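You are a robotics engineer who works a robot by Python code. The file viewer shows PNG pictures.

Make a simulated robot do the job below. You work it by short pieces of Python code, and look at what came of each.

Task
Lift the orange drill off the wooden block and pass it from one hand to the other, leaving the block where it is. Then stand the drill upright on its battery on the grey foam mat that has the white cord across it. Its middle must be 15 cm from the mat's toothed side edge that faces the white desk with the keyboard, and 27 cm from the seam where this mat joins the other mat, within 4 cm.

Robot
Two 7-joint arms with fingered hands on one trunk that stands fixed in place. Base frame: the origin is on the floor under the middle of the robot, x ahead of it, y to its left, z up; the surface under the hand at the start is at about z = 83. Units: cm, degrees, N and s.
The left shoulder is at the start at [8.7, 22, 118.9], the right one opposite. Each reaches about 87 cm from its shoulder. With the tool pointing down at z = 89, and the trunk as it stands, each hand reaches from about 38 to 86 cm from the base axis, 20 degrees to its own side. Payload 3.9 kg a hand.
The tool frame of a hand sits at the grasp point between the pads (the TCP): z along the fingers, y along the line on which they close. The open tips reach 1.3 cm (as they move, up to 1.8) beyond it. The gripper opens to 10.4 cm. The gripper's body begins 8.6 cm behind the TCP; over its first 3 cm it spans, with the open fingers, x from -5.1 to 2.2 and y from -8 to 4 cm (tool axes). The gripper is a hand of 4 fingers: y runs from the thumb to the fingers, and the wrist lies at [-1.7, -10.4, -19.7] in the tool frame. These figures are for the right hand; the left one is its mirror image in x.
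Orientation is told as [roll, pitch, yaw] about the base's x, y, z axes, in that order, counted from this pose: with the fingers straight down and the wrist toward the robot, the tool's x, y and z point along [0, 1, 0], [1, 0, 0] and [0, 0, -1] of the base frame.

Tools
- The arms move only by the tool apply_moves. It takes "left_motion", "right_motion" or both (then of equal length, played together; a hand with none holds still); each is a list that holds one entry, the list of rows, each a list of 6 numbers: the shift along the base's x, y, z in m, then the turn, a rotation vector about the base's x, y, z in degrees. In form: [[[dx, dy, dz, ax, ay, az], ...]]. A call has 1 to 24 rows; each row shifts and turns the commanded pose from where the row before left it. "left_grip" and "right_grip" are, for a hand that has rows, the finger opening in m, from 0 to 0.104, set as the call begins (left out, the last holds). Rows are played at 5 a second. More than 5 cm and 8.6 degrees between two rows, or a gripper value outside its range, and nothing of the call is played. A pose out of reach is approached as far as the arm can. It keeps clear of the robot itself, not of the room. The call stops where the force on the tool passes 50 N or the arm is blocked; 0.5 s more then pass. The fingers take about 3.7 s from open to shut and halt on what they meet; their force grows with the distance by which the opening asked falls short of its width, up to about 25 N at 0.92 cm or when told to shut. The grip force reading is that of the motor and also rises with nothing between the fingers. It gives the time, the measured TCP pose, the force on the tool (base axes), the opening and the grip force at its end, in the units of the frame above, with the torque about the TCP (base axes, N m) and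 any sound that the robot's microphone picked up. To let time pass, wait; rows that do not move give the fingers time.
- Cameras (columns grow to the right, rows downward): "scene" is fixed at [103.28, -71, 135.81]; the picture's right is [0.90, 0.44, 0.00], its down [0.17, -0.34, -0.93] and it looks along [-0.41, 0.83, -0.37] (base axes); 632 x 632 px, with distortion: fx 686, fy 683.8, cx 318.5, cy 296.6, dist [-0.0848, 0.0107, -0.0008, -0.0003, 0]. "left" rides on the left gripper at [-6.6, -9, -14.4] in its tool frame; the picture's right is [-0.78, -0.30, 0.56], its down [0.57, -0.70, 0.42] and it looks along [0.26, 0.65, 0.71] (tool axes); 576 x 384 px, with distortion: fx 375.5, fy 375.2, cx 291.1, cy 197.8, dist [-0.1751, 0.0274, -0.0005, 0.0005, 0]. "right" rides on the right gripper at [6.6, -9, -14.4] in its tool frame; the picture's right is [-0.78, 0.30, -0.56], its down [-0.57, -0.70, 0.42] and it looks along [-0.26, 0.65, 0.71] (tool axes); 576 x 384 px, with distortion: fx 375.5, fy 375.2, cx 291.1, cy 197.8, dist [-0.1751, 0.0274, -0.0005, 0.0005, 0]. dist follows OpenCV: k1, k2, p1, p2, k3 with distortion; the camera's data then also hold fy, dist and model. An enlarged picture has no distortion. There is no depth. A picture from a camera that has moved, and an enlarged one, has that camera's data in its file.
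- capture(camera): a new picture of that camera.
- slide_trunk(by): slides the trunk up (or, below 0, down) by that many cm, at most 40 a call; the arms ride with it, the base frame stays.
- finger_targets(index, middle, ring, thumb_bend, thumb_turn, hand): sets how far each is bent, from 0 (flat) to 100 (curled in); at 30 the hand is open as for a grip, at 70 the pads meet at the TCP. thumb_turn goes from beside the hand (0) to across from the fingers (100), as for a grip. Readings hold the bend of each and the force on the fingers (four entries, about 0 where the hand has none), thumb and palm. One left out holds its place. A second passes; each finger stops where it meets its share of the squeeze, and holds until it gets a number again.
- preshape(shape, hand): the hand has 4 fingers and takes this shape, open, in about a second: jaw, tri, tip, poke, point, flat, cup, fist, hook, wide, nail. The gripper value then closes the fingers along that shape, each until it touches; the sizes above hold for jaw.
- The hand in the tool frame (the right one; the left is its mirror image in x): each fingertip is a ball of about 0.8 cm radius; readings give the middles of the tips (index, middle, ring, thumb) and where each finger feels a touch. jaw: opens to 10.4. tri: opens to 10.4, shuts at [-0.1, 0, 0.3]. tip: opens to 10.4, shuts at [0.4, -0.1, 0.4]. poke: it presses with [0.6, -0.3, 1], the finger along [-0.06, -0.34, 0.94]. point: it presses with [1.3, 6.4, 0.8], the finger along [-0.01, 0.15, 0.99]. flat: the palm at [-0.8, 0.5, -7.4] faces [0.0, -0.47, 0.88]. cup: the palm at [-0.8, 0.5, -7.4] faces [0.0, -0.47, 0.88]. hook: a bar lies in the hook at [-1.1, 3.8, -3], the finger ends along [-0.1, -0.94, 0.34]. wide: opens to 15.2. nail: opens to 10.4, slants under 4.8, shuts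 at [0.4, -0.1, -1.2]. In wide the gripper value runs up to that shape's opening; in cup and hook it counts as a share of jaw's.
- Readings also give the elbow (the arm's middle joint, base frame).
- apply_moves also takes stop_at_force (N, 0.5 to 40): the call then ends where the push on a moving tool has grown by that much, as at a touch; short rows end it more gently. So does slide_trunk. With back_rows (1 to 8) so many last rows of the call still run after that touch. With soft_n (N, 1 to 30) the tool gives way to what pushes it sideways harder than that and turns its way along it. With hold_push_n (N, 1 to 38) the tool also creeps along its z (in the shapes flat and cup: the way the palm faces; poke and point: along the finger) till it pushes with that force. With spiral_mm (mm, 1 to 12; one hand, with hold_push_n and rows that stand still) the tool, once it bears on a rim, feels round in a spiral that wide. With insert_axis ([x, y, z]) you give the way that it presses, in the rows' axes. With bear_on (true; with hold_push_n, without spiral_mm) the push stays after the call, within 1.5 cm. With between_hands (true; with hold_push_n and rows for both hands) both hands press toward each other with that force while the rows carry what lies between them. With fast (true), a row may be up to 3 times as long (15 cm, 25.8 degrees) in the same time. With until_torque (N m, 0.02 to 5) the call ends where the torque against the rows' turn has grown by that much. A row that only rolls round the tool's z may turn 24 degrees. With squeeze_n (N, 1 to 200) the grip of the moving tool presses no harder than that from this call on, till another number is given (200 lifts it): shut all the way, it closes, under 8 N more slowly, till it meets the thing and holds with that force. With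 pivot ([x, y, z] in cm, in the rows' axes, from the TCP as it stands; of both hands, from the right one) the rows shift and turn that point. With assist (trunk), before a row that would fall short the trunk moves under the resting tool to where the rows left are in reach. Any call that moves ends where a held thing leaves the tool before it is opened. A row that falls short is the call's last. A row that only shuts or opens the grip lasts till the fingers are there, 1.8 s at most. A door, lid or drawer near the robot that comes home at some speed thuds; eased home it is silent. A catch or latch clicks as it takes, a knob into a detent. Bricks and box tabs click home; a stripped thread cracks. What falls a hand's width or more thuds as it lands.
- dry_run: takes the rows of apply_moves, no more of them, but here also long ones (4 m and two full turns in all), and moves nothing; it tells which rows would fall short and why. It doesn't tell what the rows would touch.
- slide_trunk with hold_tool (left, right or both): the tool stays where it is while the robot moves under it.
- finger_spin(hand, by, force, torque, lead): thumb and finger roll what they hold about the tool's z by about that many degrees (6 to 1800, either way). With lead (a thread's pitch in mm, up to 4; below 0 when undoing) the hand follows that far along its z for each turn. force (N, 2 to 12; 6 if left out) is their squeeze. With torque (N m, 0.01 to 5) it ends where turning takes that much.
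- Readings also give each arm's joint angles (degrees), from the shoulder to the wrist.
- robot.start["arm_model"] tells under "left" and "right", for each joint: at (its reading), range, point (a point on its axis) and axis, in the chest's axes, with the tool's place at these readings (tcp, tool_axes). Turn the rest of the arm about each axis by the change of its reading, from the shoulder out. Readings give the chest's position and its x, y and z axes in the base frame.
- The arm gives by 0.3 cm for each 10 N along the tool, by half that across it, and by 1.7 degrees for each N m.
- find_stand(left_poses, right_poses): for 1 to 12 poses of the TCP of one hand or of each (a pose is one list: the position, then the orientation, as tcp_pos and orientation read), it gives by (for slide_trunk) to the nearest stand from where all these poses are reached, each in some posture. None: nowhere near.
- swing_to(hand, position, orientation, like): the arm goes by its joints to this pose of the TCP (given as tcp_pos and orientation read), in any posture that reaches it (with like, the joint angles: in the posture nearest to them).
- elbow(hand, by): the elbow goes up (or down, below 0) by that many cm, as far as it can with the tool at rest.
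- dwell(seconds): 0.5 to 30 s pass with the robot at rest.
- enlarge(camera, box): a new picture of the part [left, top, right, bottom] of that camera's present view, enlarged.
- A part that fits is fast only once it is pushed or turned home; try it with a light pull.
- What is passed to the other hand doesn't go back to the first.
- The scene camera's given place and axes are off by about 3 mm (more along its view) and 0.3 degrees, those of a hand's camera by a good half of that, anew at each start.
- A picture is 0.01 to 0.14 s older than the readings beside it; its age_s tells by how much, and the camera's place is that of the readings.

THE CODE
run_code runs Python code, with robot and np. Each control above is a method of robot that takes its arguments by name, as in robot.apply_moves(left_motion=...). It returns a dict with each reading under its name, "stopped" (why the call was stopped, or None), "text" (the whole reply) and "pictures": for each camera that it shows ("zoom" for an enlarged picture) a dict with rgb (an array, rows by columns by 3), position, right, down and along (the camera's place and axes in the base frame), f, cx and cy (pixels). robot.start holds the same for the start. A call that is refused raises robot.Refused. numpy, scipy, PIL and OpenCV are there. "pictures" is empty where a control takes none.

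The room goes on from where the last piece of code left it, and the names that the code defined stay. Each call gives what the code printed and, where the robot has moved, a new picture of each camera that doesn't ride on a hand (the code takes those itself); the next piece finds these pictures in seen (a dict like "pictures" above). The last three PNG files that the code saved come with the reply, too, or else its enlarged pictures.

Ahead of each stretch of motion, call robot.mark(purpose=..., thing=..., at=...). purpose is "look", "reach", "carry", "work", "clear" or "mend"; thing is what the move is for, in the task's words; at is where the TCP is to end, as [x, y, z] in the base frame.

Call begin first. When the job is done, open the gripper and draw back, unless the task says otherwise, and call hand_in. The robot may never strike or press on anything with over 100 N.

Request:
begin()

```text
The code runs in /workdir/runs/start0.
t: 0.0
left_tcp_pos: [55.51, 24.25, 121.94]
left_orientation: [0.2, 0.0, 0.1]
left_force: [0.1, -0.4, -0.7]
left_torque: [0.03, 0.02, 0.0]
left_opening: 10.38
left_grip_force: 0.1
left_shape: jaw
left_bend: [30.0, 30.0, 30.0, 30.0, 98.0]
left_finger forces: [0.0, 0.0, 0.0, 0.1, 0.0, 0.1]
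left_fingertips: [[-1.2, 5.9, 0.32], [1.13, 6.02, 0.38], [3.52, 6.02, 0.0], [-0.01, -6.07, 0.14]]
left_joint angles: [57.5, 62.4, -13.9, 116.7, 66.6, -108.5, 46.8]
left_elbow: [27.91, 43.51, 116.38]
right_tcp_pos: [55.41, -24.65, 116.81]
right_orientation: [-0.1, 0.0, 0.0]
right_force: [0.5, 0.4, 0.4]
right_torque: [-0.01, 0.01, -0.02]
right_opening: 10.36
right_grip_force: 0.1
right_shape: jaw
right_bend: [30.0, 30.0, 30.0, 30.0, 98.0]
right_finger forces: [0.0, 0.1, 0.0, 0.0, 0.0, 0.1]
right_fingertips: [[1.16, 5.98, 0.24], [-1.1, 5.94, 0.41], [-3.5, 5.88, -0.01], [-0.01, -5.99, 0.12]]
right_joint angles: [65.1, 84.7, -34.2, 102.2, -98.1, 83.7, -146.3]
right_elbow: [21.56, -48.16, 123.72]
trunk travel left (down, up): [-63.3, 30.7]
chest position: [0.03, 0.0, 117.96]
chest axes: [[1.0, 0.0, -0.0002], [0.0, 1.0, 0.0], [0.0002, 0.0, 1.0]]
at 0 s; pictures: scene
```

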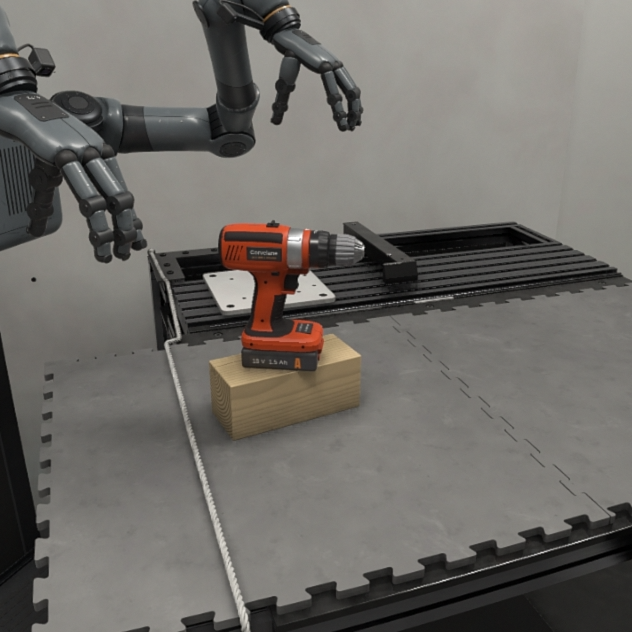

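```python
from PIL import Image
import cv2, json
print(robot.start.keys())
print({k:v for k,v in robot.start.items() if k not in('pictures','text')})
for c in ['left','right']:
    r=robot.capture(camera=c)
    p=r['pictures'][c]
    print(c,{k:v for k,v in p.items() if k!='rgb'})
    Image.fromarray(p['rgb']).resize((1152,768),Image.LANCZOS).save(f'{c}0.png')
    globals()[c+'0']=p
S0=robot.start['pictures']['scene']
print({k:v for k,v in S0.items() if k!='rgb'})
Image.fromarray(S0['rgb']).resize((1264,1264),Image.LANCZOS).save('s0.png')
```

```text
dict_keys(['stopped', 'text', 't', 'left_tcp_pos', 'left_orientation', 'left_force', 'left_torque', 'left_opening', 'left_grip_force', 'left_shape', 'left_bend', 'left_finger forces', 'left_fingertips', 'left_joint angles', 'left_elbow', 'right_tcp_pos', 'right_orientation', 'right_force', 'right_torque', 'right_opening', 'right_grip_force', 'right_shape', 'right_bend', 'right_finger forces', 'right_fingertips', 'right_joint angles', 'right_elbow', 'trunk travel left (down, up)', 'chest position', 'chest axes', 'pictures', 'arm_model'])
{'stopped': None, 't': 0.0, 'left_tcp_pos': [55.51, 24.25, 121.94], 'left_orientation': [0.2, 0.0, 0.1], 'left_force': [0.1, -0.4, -0.7], 'left_torque': [0.03, 0.02, 0.0], 'left_opening': 10.38, 'left_grip_force': 0.1, 'left_shape': 'jaw', 'left_bend': [30.0, 30.0, 30.0, 30.0, 98.0], 'left_finger forces': [0.0, 0.0, 0.0, 0.1, 0.0, 0.1], 'left_fingertips': [[-1.2, 5.9, 0.32], [1.13, 6.02, 0.38], [3.52, 6.02, 0.0], [-0.01, -6.07, 0.14]], 'left_joint angles': [57.5, 62.4, -13.9, 116.7, 66.6, -108.5, 46.8], 'left_elbow': [27.91, 43.51, 116.38], 'right_tcp_pos': [55.41, -24.65, 116.81], 'right_orientation': [-0.1, 0.0, 0.0], 'right_force': [0.5, 0.4, 0.4], 'right_torque': [-0.01, 0.01, -0.02], 'right_opening':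 10.36, 'right_grip_force': 0.1, 'right_shape': 'jaw', 'right_bend': [30.0, 30.0, 30.0, 30.0, 98.0], 'right_finger forces': [0.0, 0.1, 0.0, 0.0, 0.0, 0.1], 'right_fingertips': [[1.16, 5.98, 0.24], [-1.1, 5.94, 0.41], [-3.5, 5.88, -0.01], [-0.01, -5.99, 0.12]], 'right_joint angles': [65.1, 84.7, -34.2, 102.2, -98.1, 83.7, -146.3], 'right_elbow': [21.56, -48.16, 123.72], 'trunk travel left (down, up)': [-63.3, 30.7], 'chest position': [0.03, 0.0, 117.96], 'chest axes': [[1.0, 0.0, -0.0002], [0.0, 1.0, 0.0], [0.0002, 0.0, 1.0]], 'arm_model': {'left': {'at': [57.48, 62.37, -13.88, 116.74, 66.6, -108.53, 46.82], 'range': [[-66.0, 170.0], [-23.0, 147.0], [-147.0, 147.0], [2.0, 144.0], [-164.0, 164.0], [-115.0, 115.0], [-172.0, 172.0]], 'point': [[6.98, 15.36, 0.01], [8.71, 22.03, 0.92], [13.87, 28.88, -0.4], [27.88, 43.74, -1.56], [33.91, 37.79, 5.92], [45.07, 25.98, 23.56], [48.38, 25.98, 19.17]], 'axis': [[0.0001, -0.9553, -0.2955], [0.5374, -0.2492, 0.8057], [-0.5944, -0.7897, 0.1522], [0.4519, -0.4845, -0.749], [-0.3266, 0.6915, -0.6443], [-0.5824, -0.6842, -0.439], [-0.602, 0.0001, 0.7985]], 'slides': [False, False, False, False, False, False, False], 'tcp': [55.52, 24.3, 3.91], 'tool_axes': [[0.0001, 1.0, 0.0], [1.0, -0.0001, 0.0002], [0.0002, 0.0, -1.0]]}, 'right': {'at': [65.1, 84.65, -34.17, 102.23, -98.11, 83.66, -146.3], 'range': [[-66.0, 170.0], [-23.0, 147.0], [-147.0, 147.0], [2.0, 144.0], [-164.0, 164.0], [-115.0, 115.0], [-172.0, 172.0]], 'point': [[6.98, -15.35, 0.01], [8.84, -21.95, 1.15], [11.86, -30.02, 2.18], [21.33, -47.77, 5.91], [30.79, -44.23, 11.0], [44.89, -26.32, 18.44], [48.2, -26.31, 14.05]], 'axis': [[-0.0001, -0.9553, 0.2955], [-0.4208, -0.2681, -0.8666], [0.3476, -0.9301, 0.1189], [-0.4569, -0.0573, 0.8877], [0.7265, 0.5517, 0.4095], [-0.4437,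 0.8318, -0.3336], [0.6017, 0.0006, -0.7987]], 'slides': [False, False, False, False, False, False, False], 'tcp': [55.33, -24.63, -1.22], 'tool_axes': [[-0.0006, 1.0, 0.0003], [1.0, 0.0006, -0.0001], [-0.0001, 0.0003, -1.0]]}}}
left {'position': array([ 46.63,  17.69, 136.25]), 'right': array([-0.2953, -0.7755, -0.5581]), 'down': array([-0.7018,  0.5724, -0.424 ]), 'along': array([ 0.6483,  0.2665, -0.7132]), 'f': 375.5, 'cx': 291.1, 'cy': 197.8, 'fy': 375.2, 'dist': array([-0.1751,  0.0274, -0.0005,  0.0005,  0.    ]), 'model': 'radial', 'age_s': 0.029}
right {'position': array([ 46.3 , -18.11, 131.19]), 'right': array([ 0.2975, -0.7749,  0.5577]), 'down': array([-0.7006, -0.574 , -0.424 ]), 'along': array([ 0.6486, -0.2646, -0.7136]), 'f': 375.5, 'cx': 291.1, 'cy': 197.8, 'fy': 375.2, 'dist': array([-0.1751,  0.0274, -0.0005,  0.0005,  0.    ]), 'model': 'radial', 'age_s': 0.03}
{'position': array([103.28, -71.  , 135.81]), 'right': array([0.8976, 0.4409, 0.    ]), 'down': array([ 0.1651, -0.3362, -0.9272]), 'along': array([-0.4088,  0.8322, -0.3746]), 'f': 686.0, 'cx': 318.5, 'cy': 296.6, 'fy': 683.8, 'dist': array([-0.0848,  0.0107, -0.0008, -0.0003,  0.    ]), 'model': 'radial', 'age_s': 0.039}
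at 0 s; pictures: left0.png, right0.png, s0.png
```

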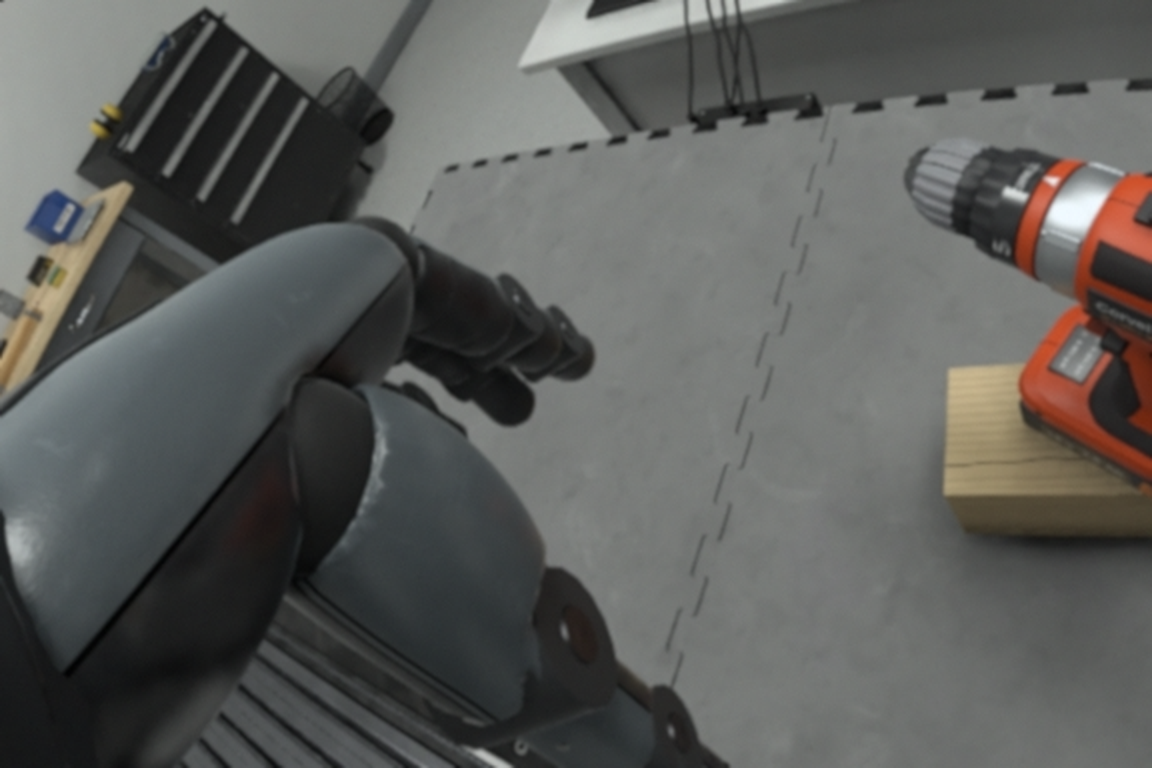

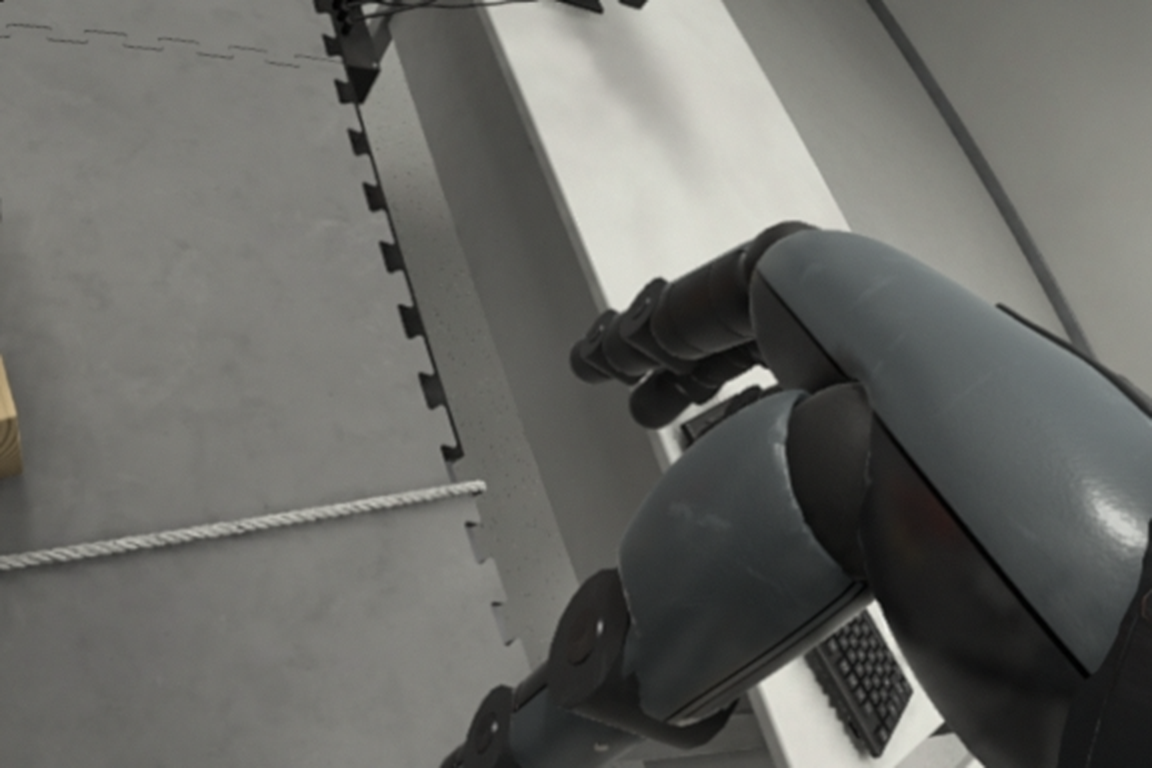

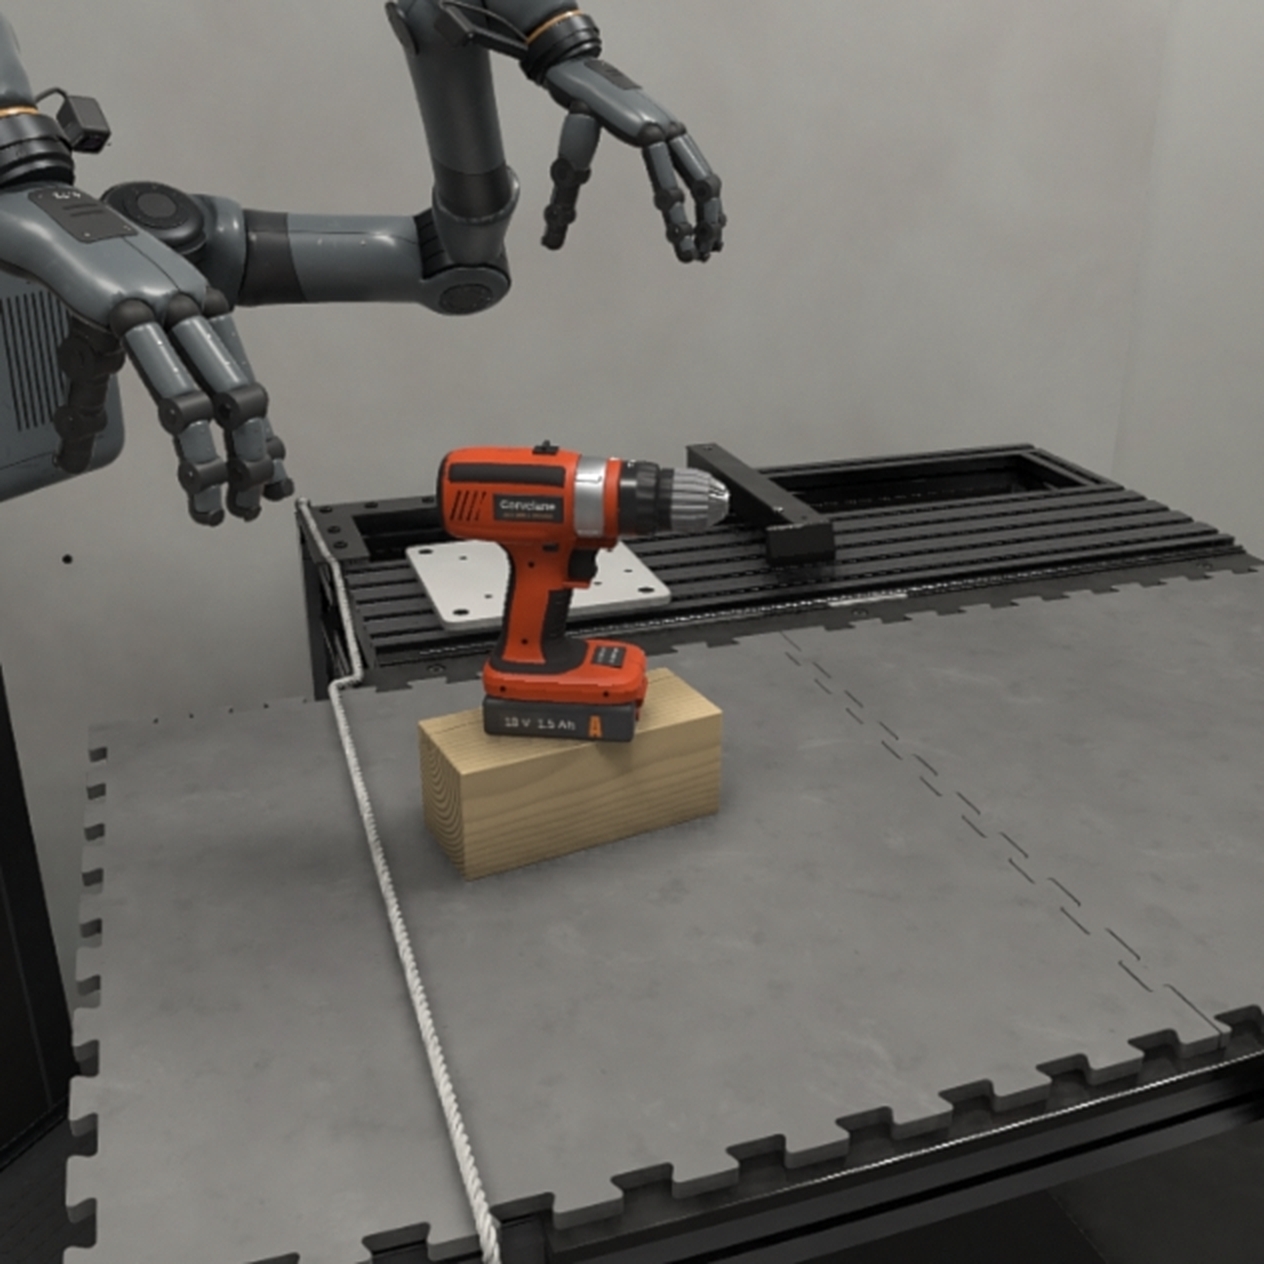

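```python
def cam(p):
    R=np.array([p['right'],p['down'],p['along']],float)
    K=np.array([[p['f'],0,p['cx']],[0,p.get('fy',p['f']),p['cy']],[0,0,1]],float)
    d=np.array(p.get('dist',np.zeros(5)),float)
    return np.array(p['position'],float),R,K,d
def proj(p,X):
    o,R,K,d=cam(p); X=np.asarray(X,float); sh=X.shape[:-1]
    Y=(X.reshape(-1,3)-o)@R.T
    x=Y[:,0]/Y[:,2]; y=Y[:,1]/Y[:,2]; r2=x*x+y*y
    f=1+d[0]*r2+d[1]*r2**2+d[4]*r2**3
    xd=x*f+2*d[2]*x*y+d[3]*(r2+2*x*x); yd=y*f+d[2]*(r2+2*y*y)+2*d[3]*x*y
    uv=np.stack([K[0,0]*xd+K[0,2],K[1,1]*yd+K[1,2]],-1)
    uv[(Y[:,2]<=0)]=-1e4
    return uv.reshape(sh+(2,))
def ray(p,uv):
    o,R,K,d=cam(p)
    n=cv2.undistortPointsIter(np.array(uv,float).reshape(1,1,2),K,d,None,None,(3,100,1e-9)).ravel()
    v=R.T@np.array([n[0],n[1],1]); return o,v/np.linalg.norm(v)
def onz(p,uv,z):
    o,v=ray(p,uv); return o+v*(z-o[2])/v[2]
def tri(obs):
    A=np.zeros((3,3));b=np.zeros(3);rs=[]
    for p,uv in obs:
        o,v=ray(p,uv);M=np.eye(3)-np.outer(v,v);A+=M;b+=M@o;rs.append((o,M))
    X=np.linalg.solve(A,b)
    return X,[float(np.linalg.norm(M@(X-o))) for o,M in rs]
def ortho(p,z,xr=(20,140),yr=(-60,60),s=8):
    # up = +x, left=+y
    xs=np.arange(xr[1],xr[0],-1/s); ys=np.arange(yr[1],yr[0],-1/s)
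    X,Y=np.meshgrid(xs,ys,indexing='ij')
    uv=proj(p,np.stack([X,Y,np.full_like(X,z)],-1)).astype(np.float32)
    im=cv2.remap(p['rgb'],uv[...,0],uv[...,1],cv2.INTER_CUBIC)
    im=np.ascontiguousarray(im)
    for x in range(int(np.ceil(xr[0]/10)*10),xr[1]+1,10):
        r=int((xr[1]-x)*s); cv2.line(im,(0,r),(im.shape[1],r),(0,200,255),1); cv2.putText(im,str(x),(2,r-2),0,0.45,(255,255,0),1)
    for y in range(int(np.ceil(yr[0]/10)*10),yr[1]+1,10):
        c=int((yr[1]-y)*s); cv2.line(im,(c,0),(c,im.shape[0]),(0,200,255),1); cv2.putText(im,str(y),(c+2,12),0,0.45,(255,255,0),1)
    return im
Image.fromarray(ortho(S0,83)).save('o_s.png')
Image.fromarray(ortho(right0,83)).save('o_r.png')
Image.fromarray(ortho(left0,83)).save('o_l.png')
```

```text
at 0 s; pictures: o_s.png, o_r.png, o_l.png
```

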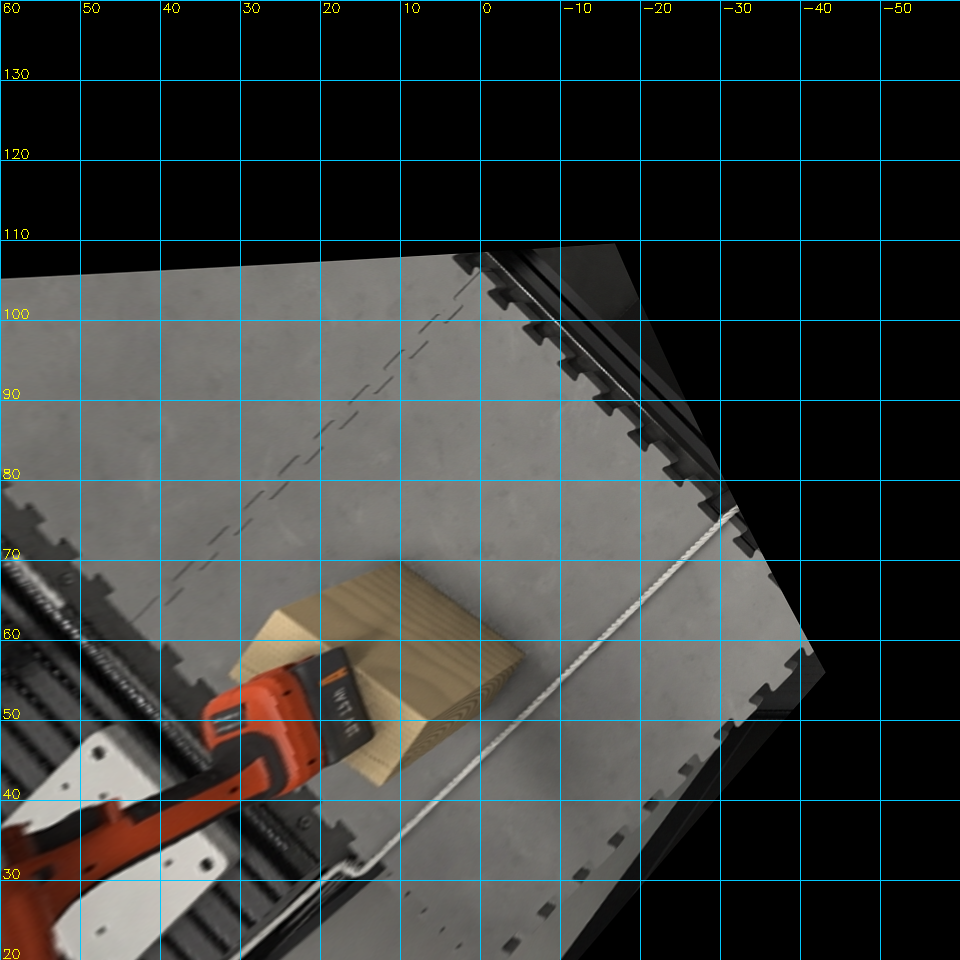

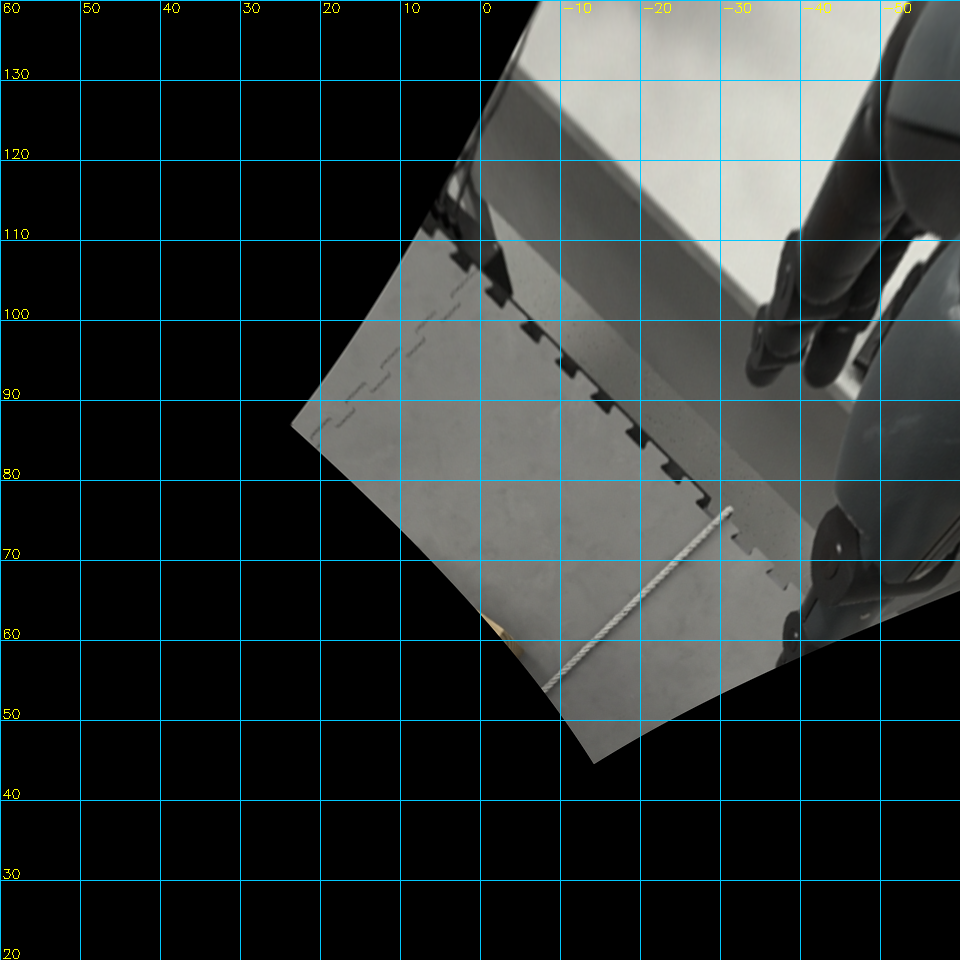

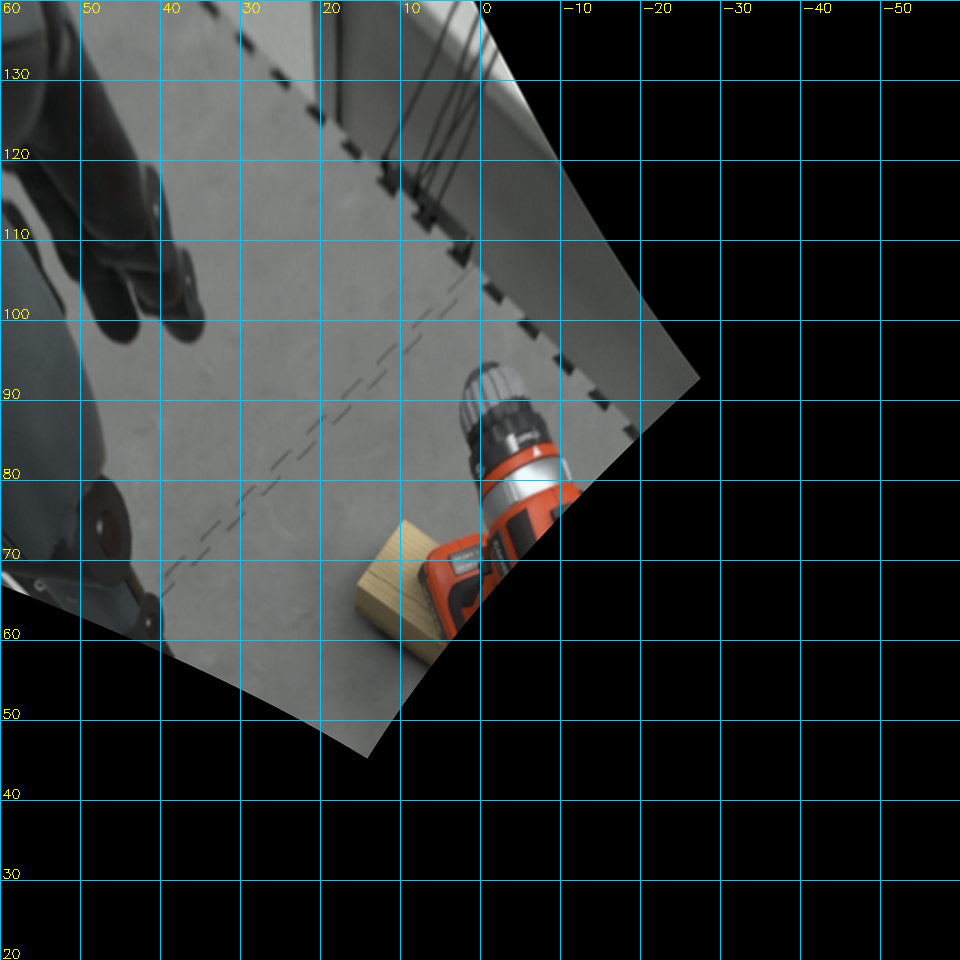

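```python
r=robot.enlarge(camera='scene',box=[200,205,380,385]); ZS=r['pictures']['zoom']
print({k:v for k,v in ZS.items() if k!='rgb'},ZS['rgb'].shape)
Image.fromarray(ZS['rgb']).resize((1264,1264),Image.LANCZOS).save('zs.png')
r=robot.enlarge(camera='left',box=[376,55,576,280]); ZL=r['pictures']['zoom']
print({k:v for k,v in ZL.items() if k!='rgb'},ZL['rgb'].shape)
h,w=ZL['rgb'].shape[:2]
Image.fromarray(ZL['rgb']).resize((w*2,h*2),Image.LANCZOS).save('zl.png')
r=robot.enlarge(camera='scene',box=[195,280,375,460]); ZB=r['pictures']['zoom']
Image.fromarray(ZB['rgb']).resize((1264,1264),Image.LANCZOS).save('zb.png')
```

```text
{'position': array([103.28, -71.  , 135.81]), 'right': array([0.8976, 0.4409, 0.    ]), 'down': array([ 0.1651, -0.3362, -0.9272]), 'along': array([-0.4088,  0.8322, -0.3746]), 'f': 2391.8, 'cx': 415.8, 'cy': 321.3, 'age_s': 0.039} (632, 632, 3)
{'position': array([ 46.63,  17.69, 136.25]), 'right': array([-0.2953, -0.7755, -0.5581]), 'down': array([-0.7018,  0.5724, -0.424 ]), 'along': array([ 0.6483,  0.2665, -0.7132]), 'f': 552.9, 'cx': 42.0, 'cy': 245.5, 'age_s': 0.029} (384, 576, 3)
at 0 s; pictures: zs.png, zl.png, zb.png
```

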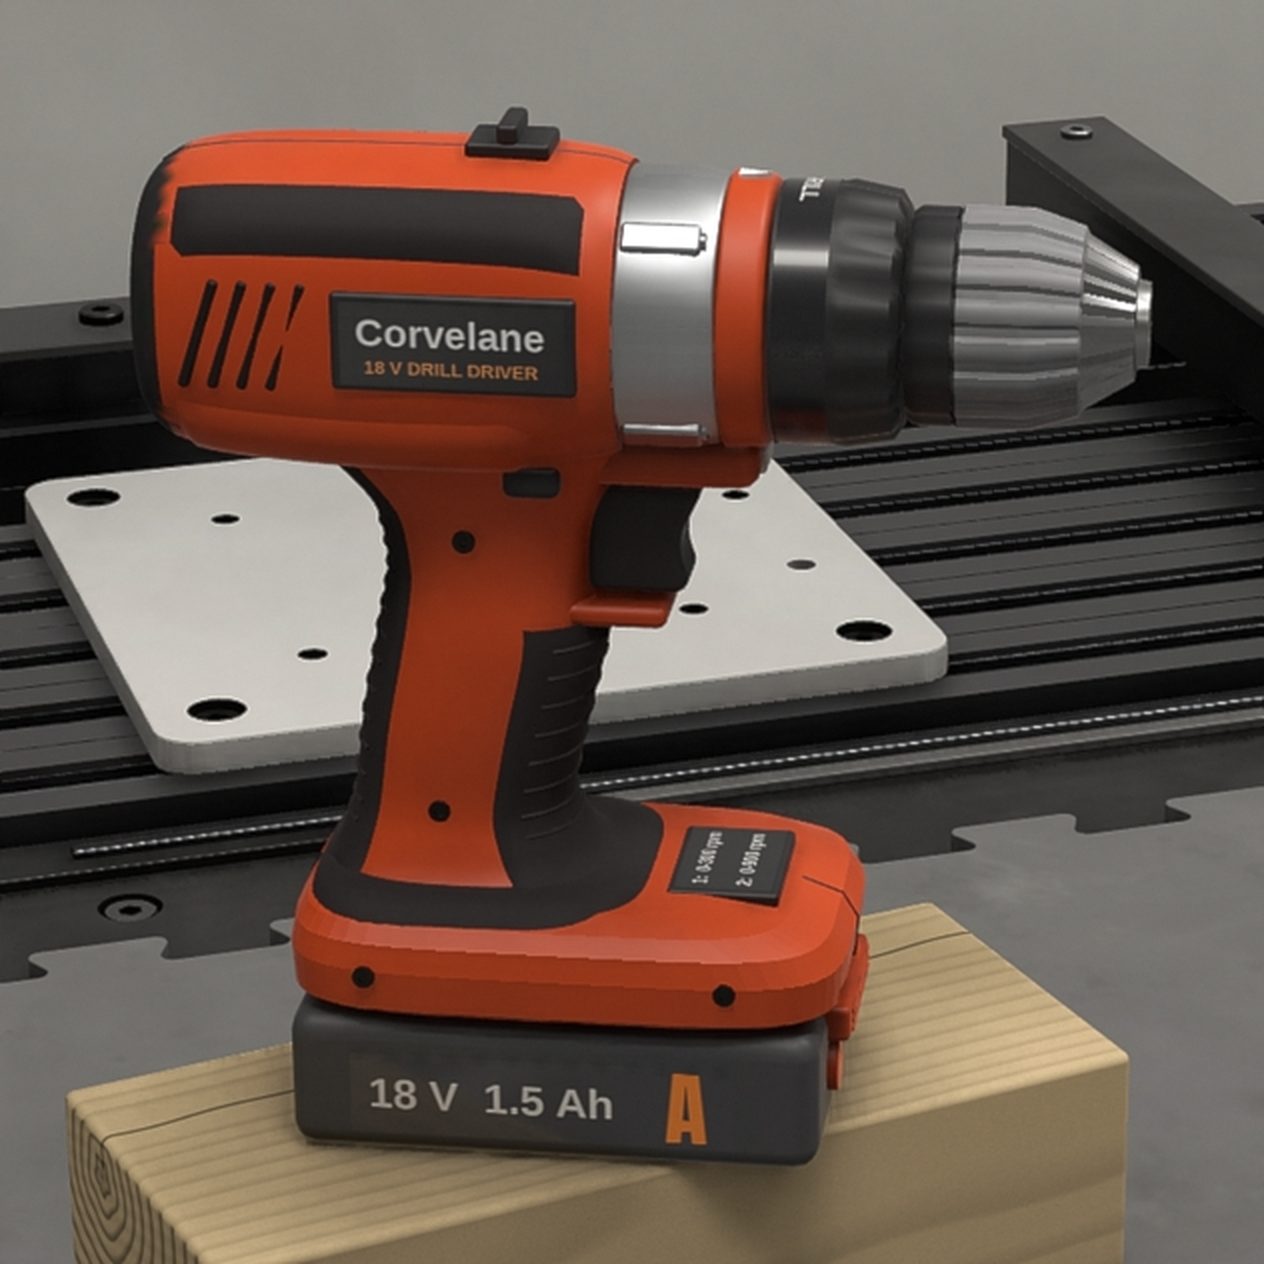

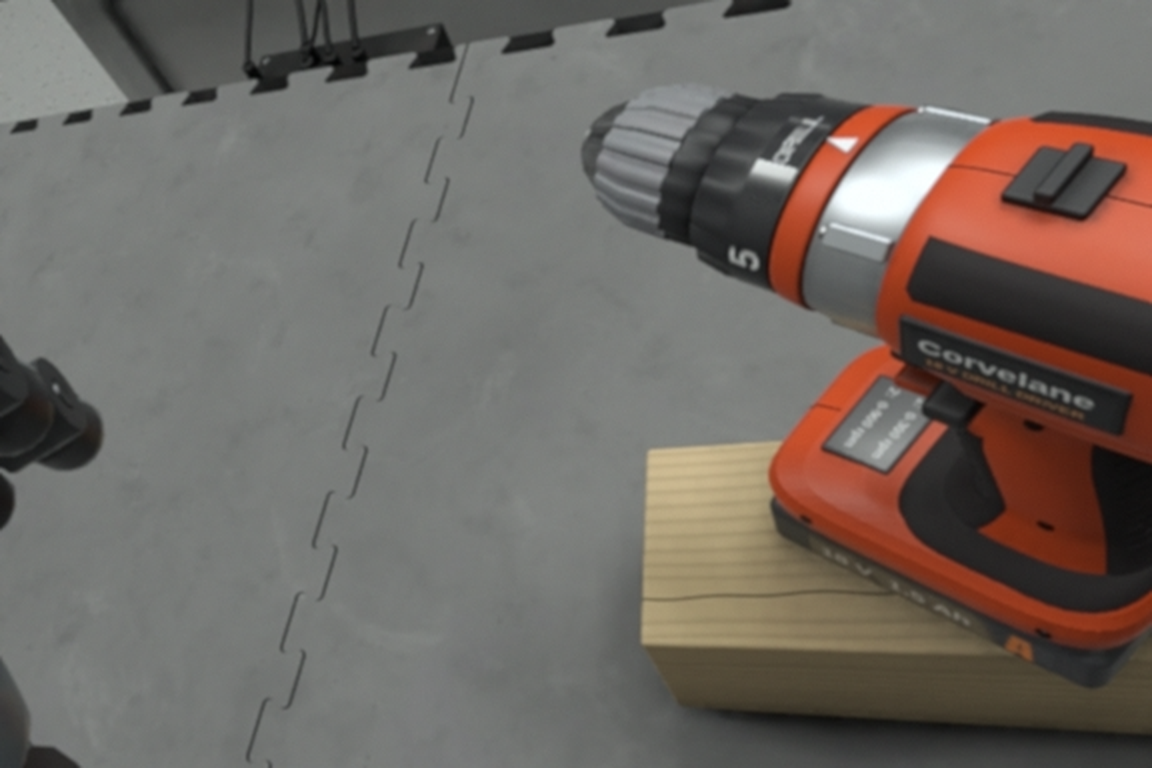

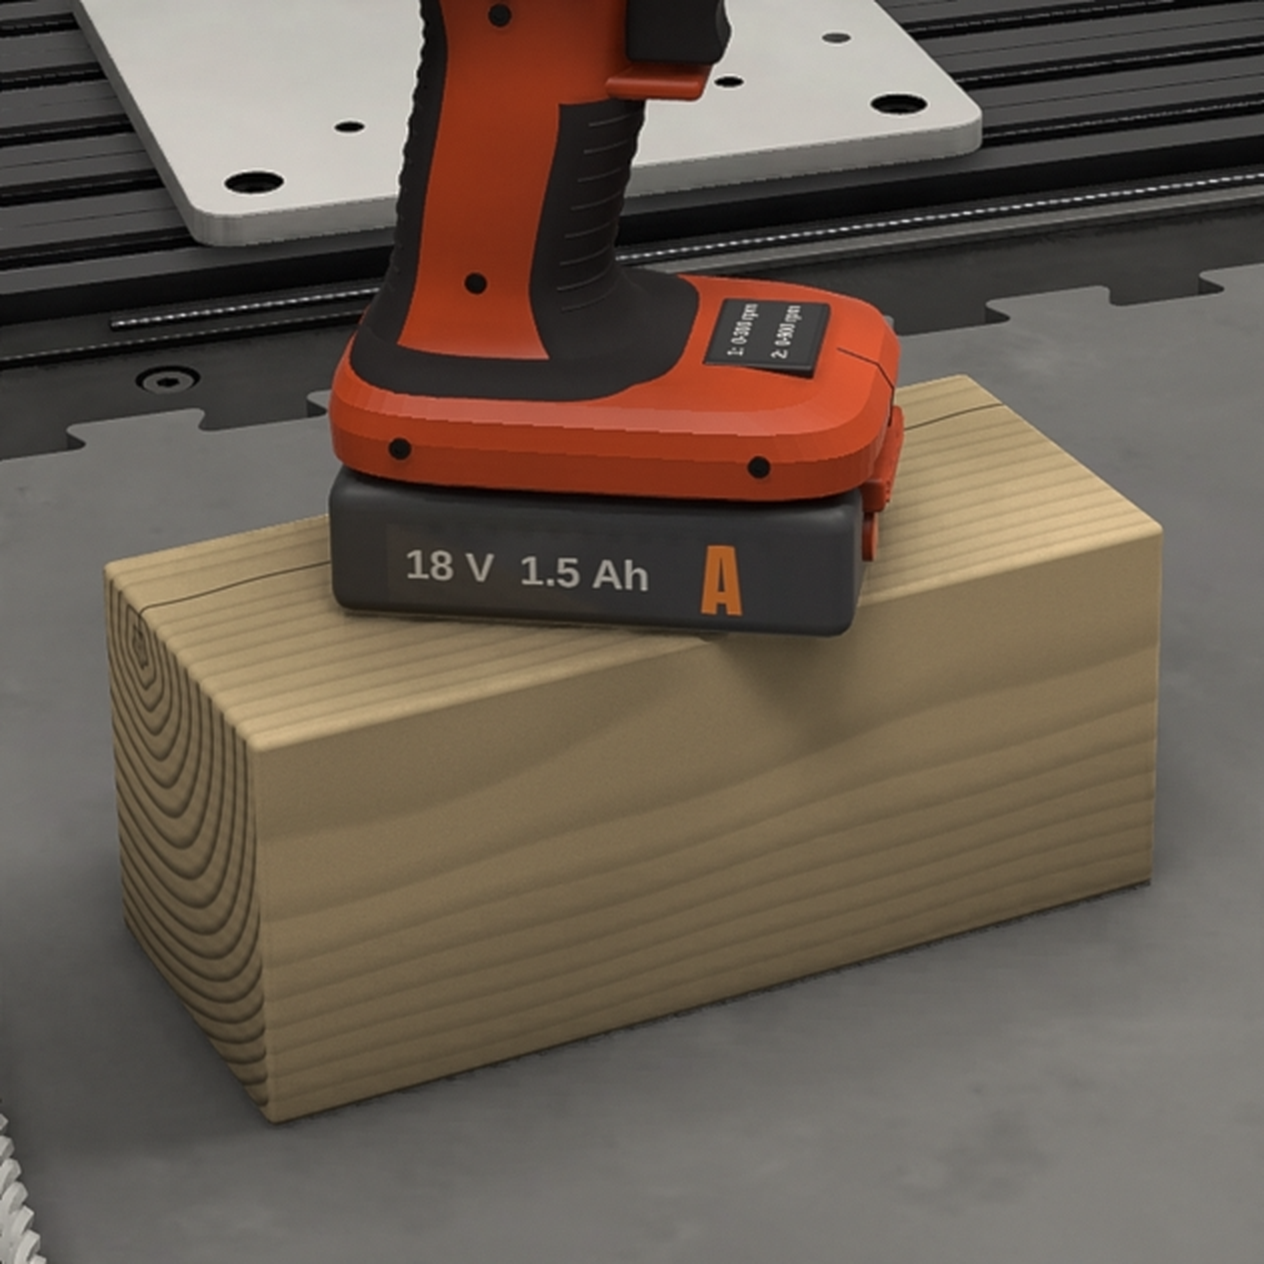

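```python
np.set_printoptions(precision=2,suppress=True)
h2=lambda u,v:((u+0.5)/2-0.5,(v+0.5)/2-0.5)
pts={
'block far-left top':[(ZB,h2(965,376)),(ZL,h2(642,645))],
'block far-right top':[(ZB,h2(1162,527)),(ZL,h2(648,451))],
'triangle':[(ZS,h2(755,173)),(ZL,h2(845,144))],
'label front near':[(ZS,h2(779,903)),(ZL,h2(880,376))],
'label front far':[(ZS,h2(796,832)),(ZL,h2(822,447))],
'label rear far':[(ZS,h2(690,826)),(ZL,h2(886,472))],
'seam start':[(ZS,h2(804,876)),(ZL,h2(840,409))],
'sw front near':[(ZS,h2(548,150)),(ZL,h2(1042,146))],
'sw front far':[(ZS,h2(559,128)),(ZL,h2(1003,196))],
'sw rear near':[(ZS,h2(466,146)),(ZL,h2(1126,165))],
'sw rear far':[(ZS,h2(479,124)),(ZL,h2(1085,214))],
}
P={}
for k,o in pts.items():
    P[k],e=tri(o); print(k,P[k],np.array(e))
for n,uv in dict(b1=(272,1122),b2=(1151,882),b0=(125,925)).items(): print(n,onz(ZB,h2(*uv),83))
for z in(91.5,92):
  for n,uv in dict(t1=(258,750),t2=(1162,527),t0=(106,568),t3=(965,376),bat_r=(345,610),bat_f=(840,636)).items(): print(n,onz(ZB,h2(*uv),z))
```

```text
block far-left top [63.5  15.6  91.25] [0.33 0.33]
block far-right top [70.27 10.69 91.31] [0.33 0.33]
triangle [ 64.19   5.71 110.56] [0.19 0.19]
label front near [65.37  4.46 96.31] [0.28 0.28]
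label front far [64.26  7.36 96.43] [0.26 0.26]
label rear far [62.34  6.59 96.49] [0.32 0.32]
seam start [65.15  6.02 96.21] [0.3 0.3]
sw front near [ 60.91   3.78 111.07] [0.22 0.22]
sw front far [ 60.41   5.06 111.1 ] [0.2 0.2]
sw rear near [ 59.47   3.28 111.08] [0.24 0.24]
sw rear far [ 59.02   4.51 111.14] [0.22 0.22]
b1 [58.27 -5.61 83.  ]
b2 [70.12 10.13 83.  ]
b0 [51.61 -0.87 83.  ]
t1 [58.65 -5.94 91.5 ]
t2 [70.23  9.96 91.5 ]
t0 [51.88 -1.08 91.5 ]
t3 [63.54 14.76 91.5 ]
bat_r [57.15 -0.49 91.5 ]
bat_f [66.41  2.86 91.5 ]
t1 [59.15 -6.68 92.  ]
t2 [70.61  9.04 92.  ]
t0 [52.46 -1.87 92.  ]
t3 [63.99 13.79 92.  ]
bat_r [57.67 -1.29 92.  ]
bat_f [66.83  2.02 92.  ]
at 0 s; pictures: none, as the robot has not moved
```

```python
th=np.radians(20); U=np.array([np.cos(th),np.sin(th),0]); V=np.array([-np.sin(th),np.cos(th),0]); Zv=np.array([0,0,1.])
O=np.array([59.95,4.16,91.35])
def planeview(p,O,A,B,ar,br,s=45,step=1,lab=2):
    a=np.arange(ar[0],ar[1],1/s); b=np.arange(br[1],br[0],-1/s)
    Bb,Aa=np.meshgrid(b,a,indexing='ij')
    X=O+Aa[...,None]*A+Bb[...,None]*B
    uv=proj(p,X).astype(np.float32)
    im=np.ascontiguousarray(cv2.remap(p['rgb'],uv[...,0],uv[...,1],cv2.INTER_CUBIC))
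    ov=im.copy()
    for x in range(int(np.ceil(ar[0])),int(ar[1])+1):
        if x%step: continue
        c=int((x-ar[0])*s); cv2.line(ov,(c,0),(c,im.shape[0]),(0,220,255),1)
    for y in range(int(np.ceil(br[0])),int(br[1])+1):
        if y%step: continue
        r=int((br[1]-y)*s); cv2.line(ov,(0,r),(im.shape[1],r),(0,220,255),1)
    im=cv2.addWeighted(im,0.6,ov,0.4,0)
    for x in range(int(np.ceil(ar[0])),int(ar[1])+1):
        if x%lab==0: cv2.putText(im,str(x),(int((x-ar[0])*s)+2,14),0,0.5,(255,255,0),1)
    for y in range(int(np.ceil(br[0])),int(br[1])+1):
        if y%lab==0: cv2.putText(im,str(y),(2,int((br[1]-y)*s)-2),0,0.5,(255,255,0),1)
    return im
Image.fromarray(planeview(ZS,O,U,Zv,(-9,14),(-2,22))).save('side.png')
for k in P: print(k,np.array([(P[k]-O)@U,(P[k]-O)@V,P[k][2]-O[2]]))
r=robot.enlarge(camera='scene',box=[0,40,230,270]); ZH=r['pictures']['zoom']
from scipy.spatial.transform import Rotation as Rot
R0=np.array([[0,1,0],[1,0,0],[0,0,-1.]]).T
def Rof(o): return Rot.from_euler('xyz',o,degrees=True).as_matrix()@R0
def oof(R): return Rot.from_matrix(R@R0.T).as_euler('xyz',degrees=True)
def tips(r,h): return np.array(r[h+'_tcp_pos'])+np.array(r[h+'_fingertips'])@Rof(r[h+'_orientation']).T
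def draw(p,X,name,s=2,rad=None):
    im=np.ascontiguousarray(np.array(Image.fromarray(p['rgb']).resize((p['rgb'].shape[1]*s,p['rgb'].shape[0]*s),Image.LANCZOS)))
    for x in X:
        uv=(proj(p,np.array(x))+0.5)*s-0.5
        rr=3 if rad is None else int(rad*p['f']*s/((np.array(x)-p['position'])@p['along']))
        cv2.circle(im,(int(round(uv[0])),int(round(uv[1]))),rr,(0,255,0),1)
    Image.fromarray(im).save(name)
draw(ZH,tips(robot.start,'right'),'hr.png',rad=0.8)
r=robot.enlarge(camera='scene',box=[220,0,380,160]); ZH2=r['pictures']['zoom']
draw(ZH2,tips(robot.start,'left'),'hl.png',rad=0.8)
```

```text
block far-left top [ 7.25  9.53 -0.1 ]
block far-right top [11.93  2.61 -0.04]
triangle [ 4.51  0.01 19.21]
label front near [ 5.19 -1.57  4.96]
label front far [5.15 1.54 5.08]
label rear far [3.07 1.47 5.14]
seam start [ 5.52 -0.03  4.86]
sw front near [ 0.77 -0.69 19.72]
sw front far [ 0.74  0.68 19.75]
sw rear near [-0.76 -0.66 19.73]
sw rear far [-0.76  0.65 19.79]
at 0 s; pictures: side.png, hr.png, hl.png
```

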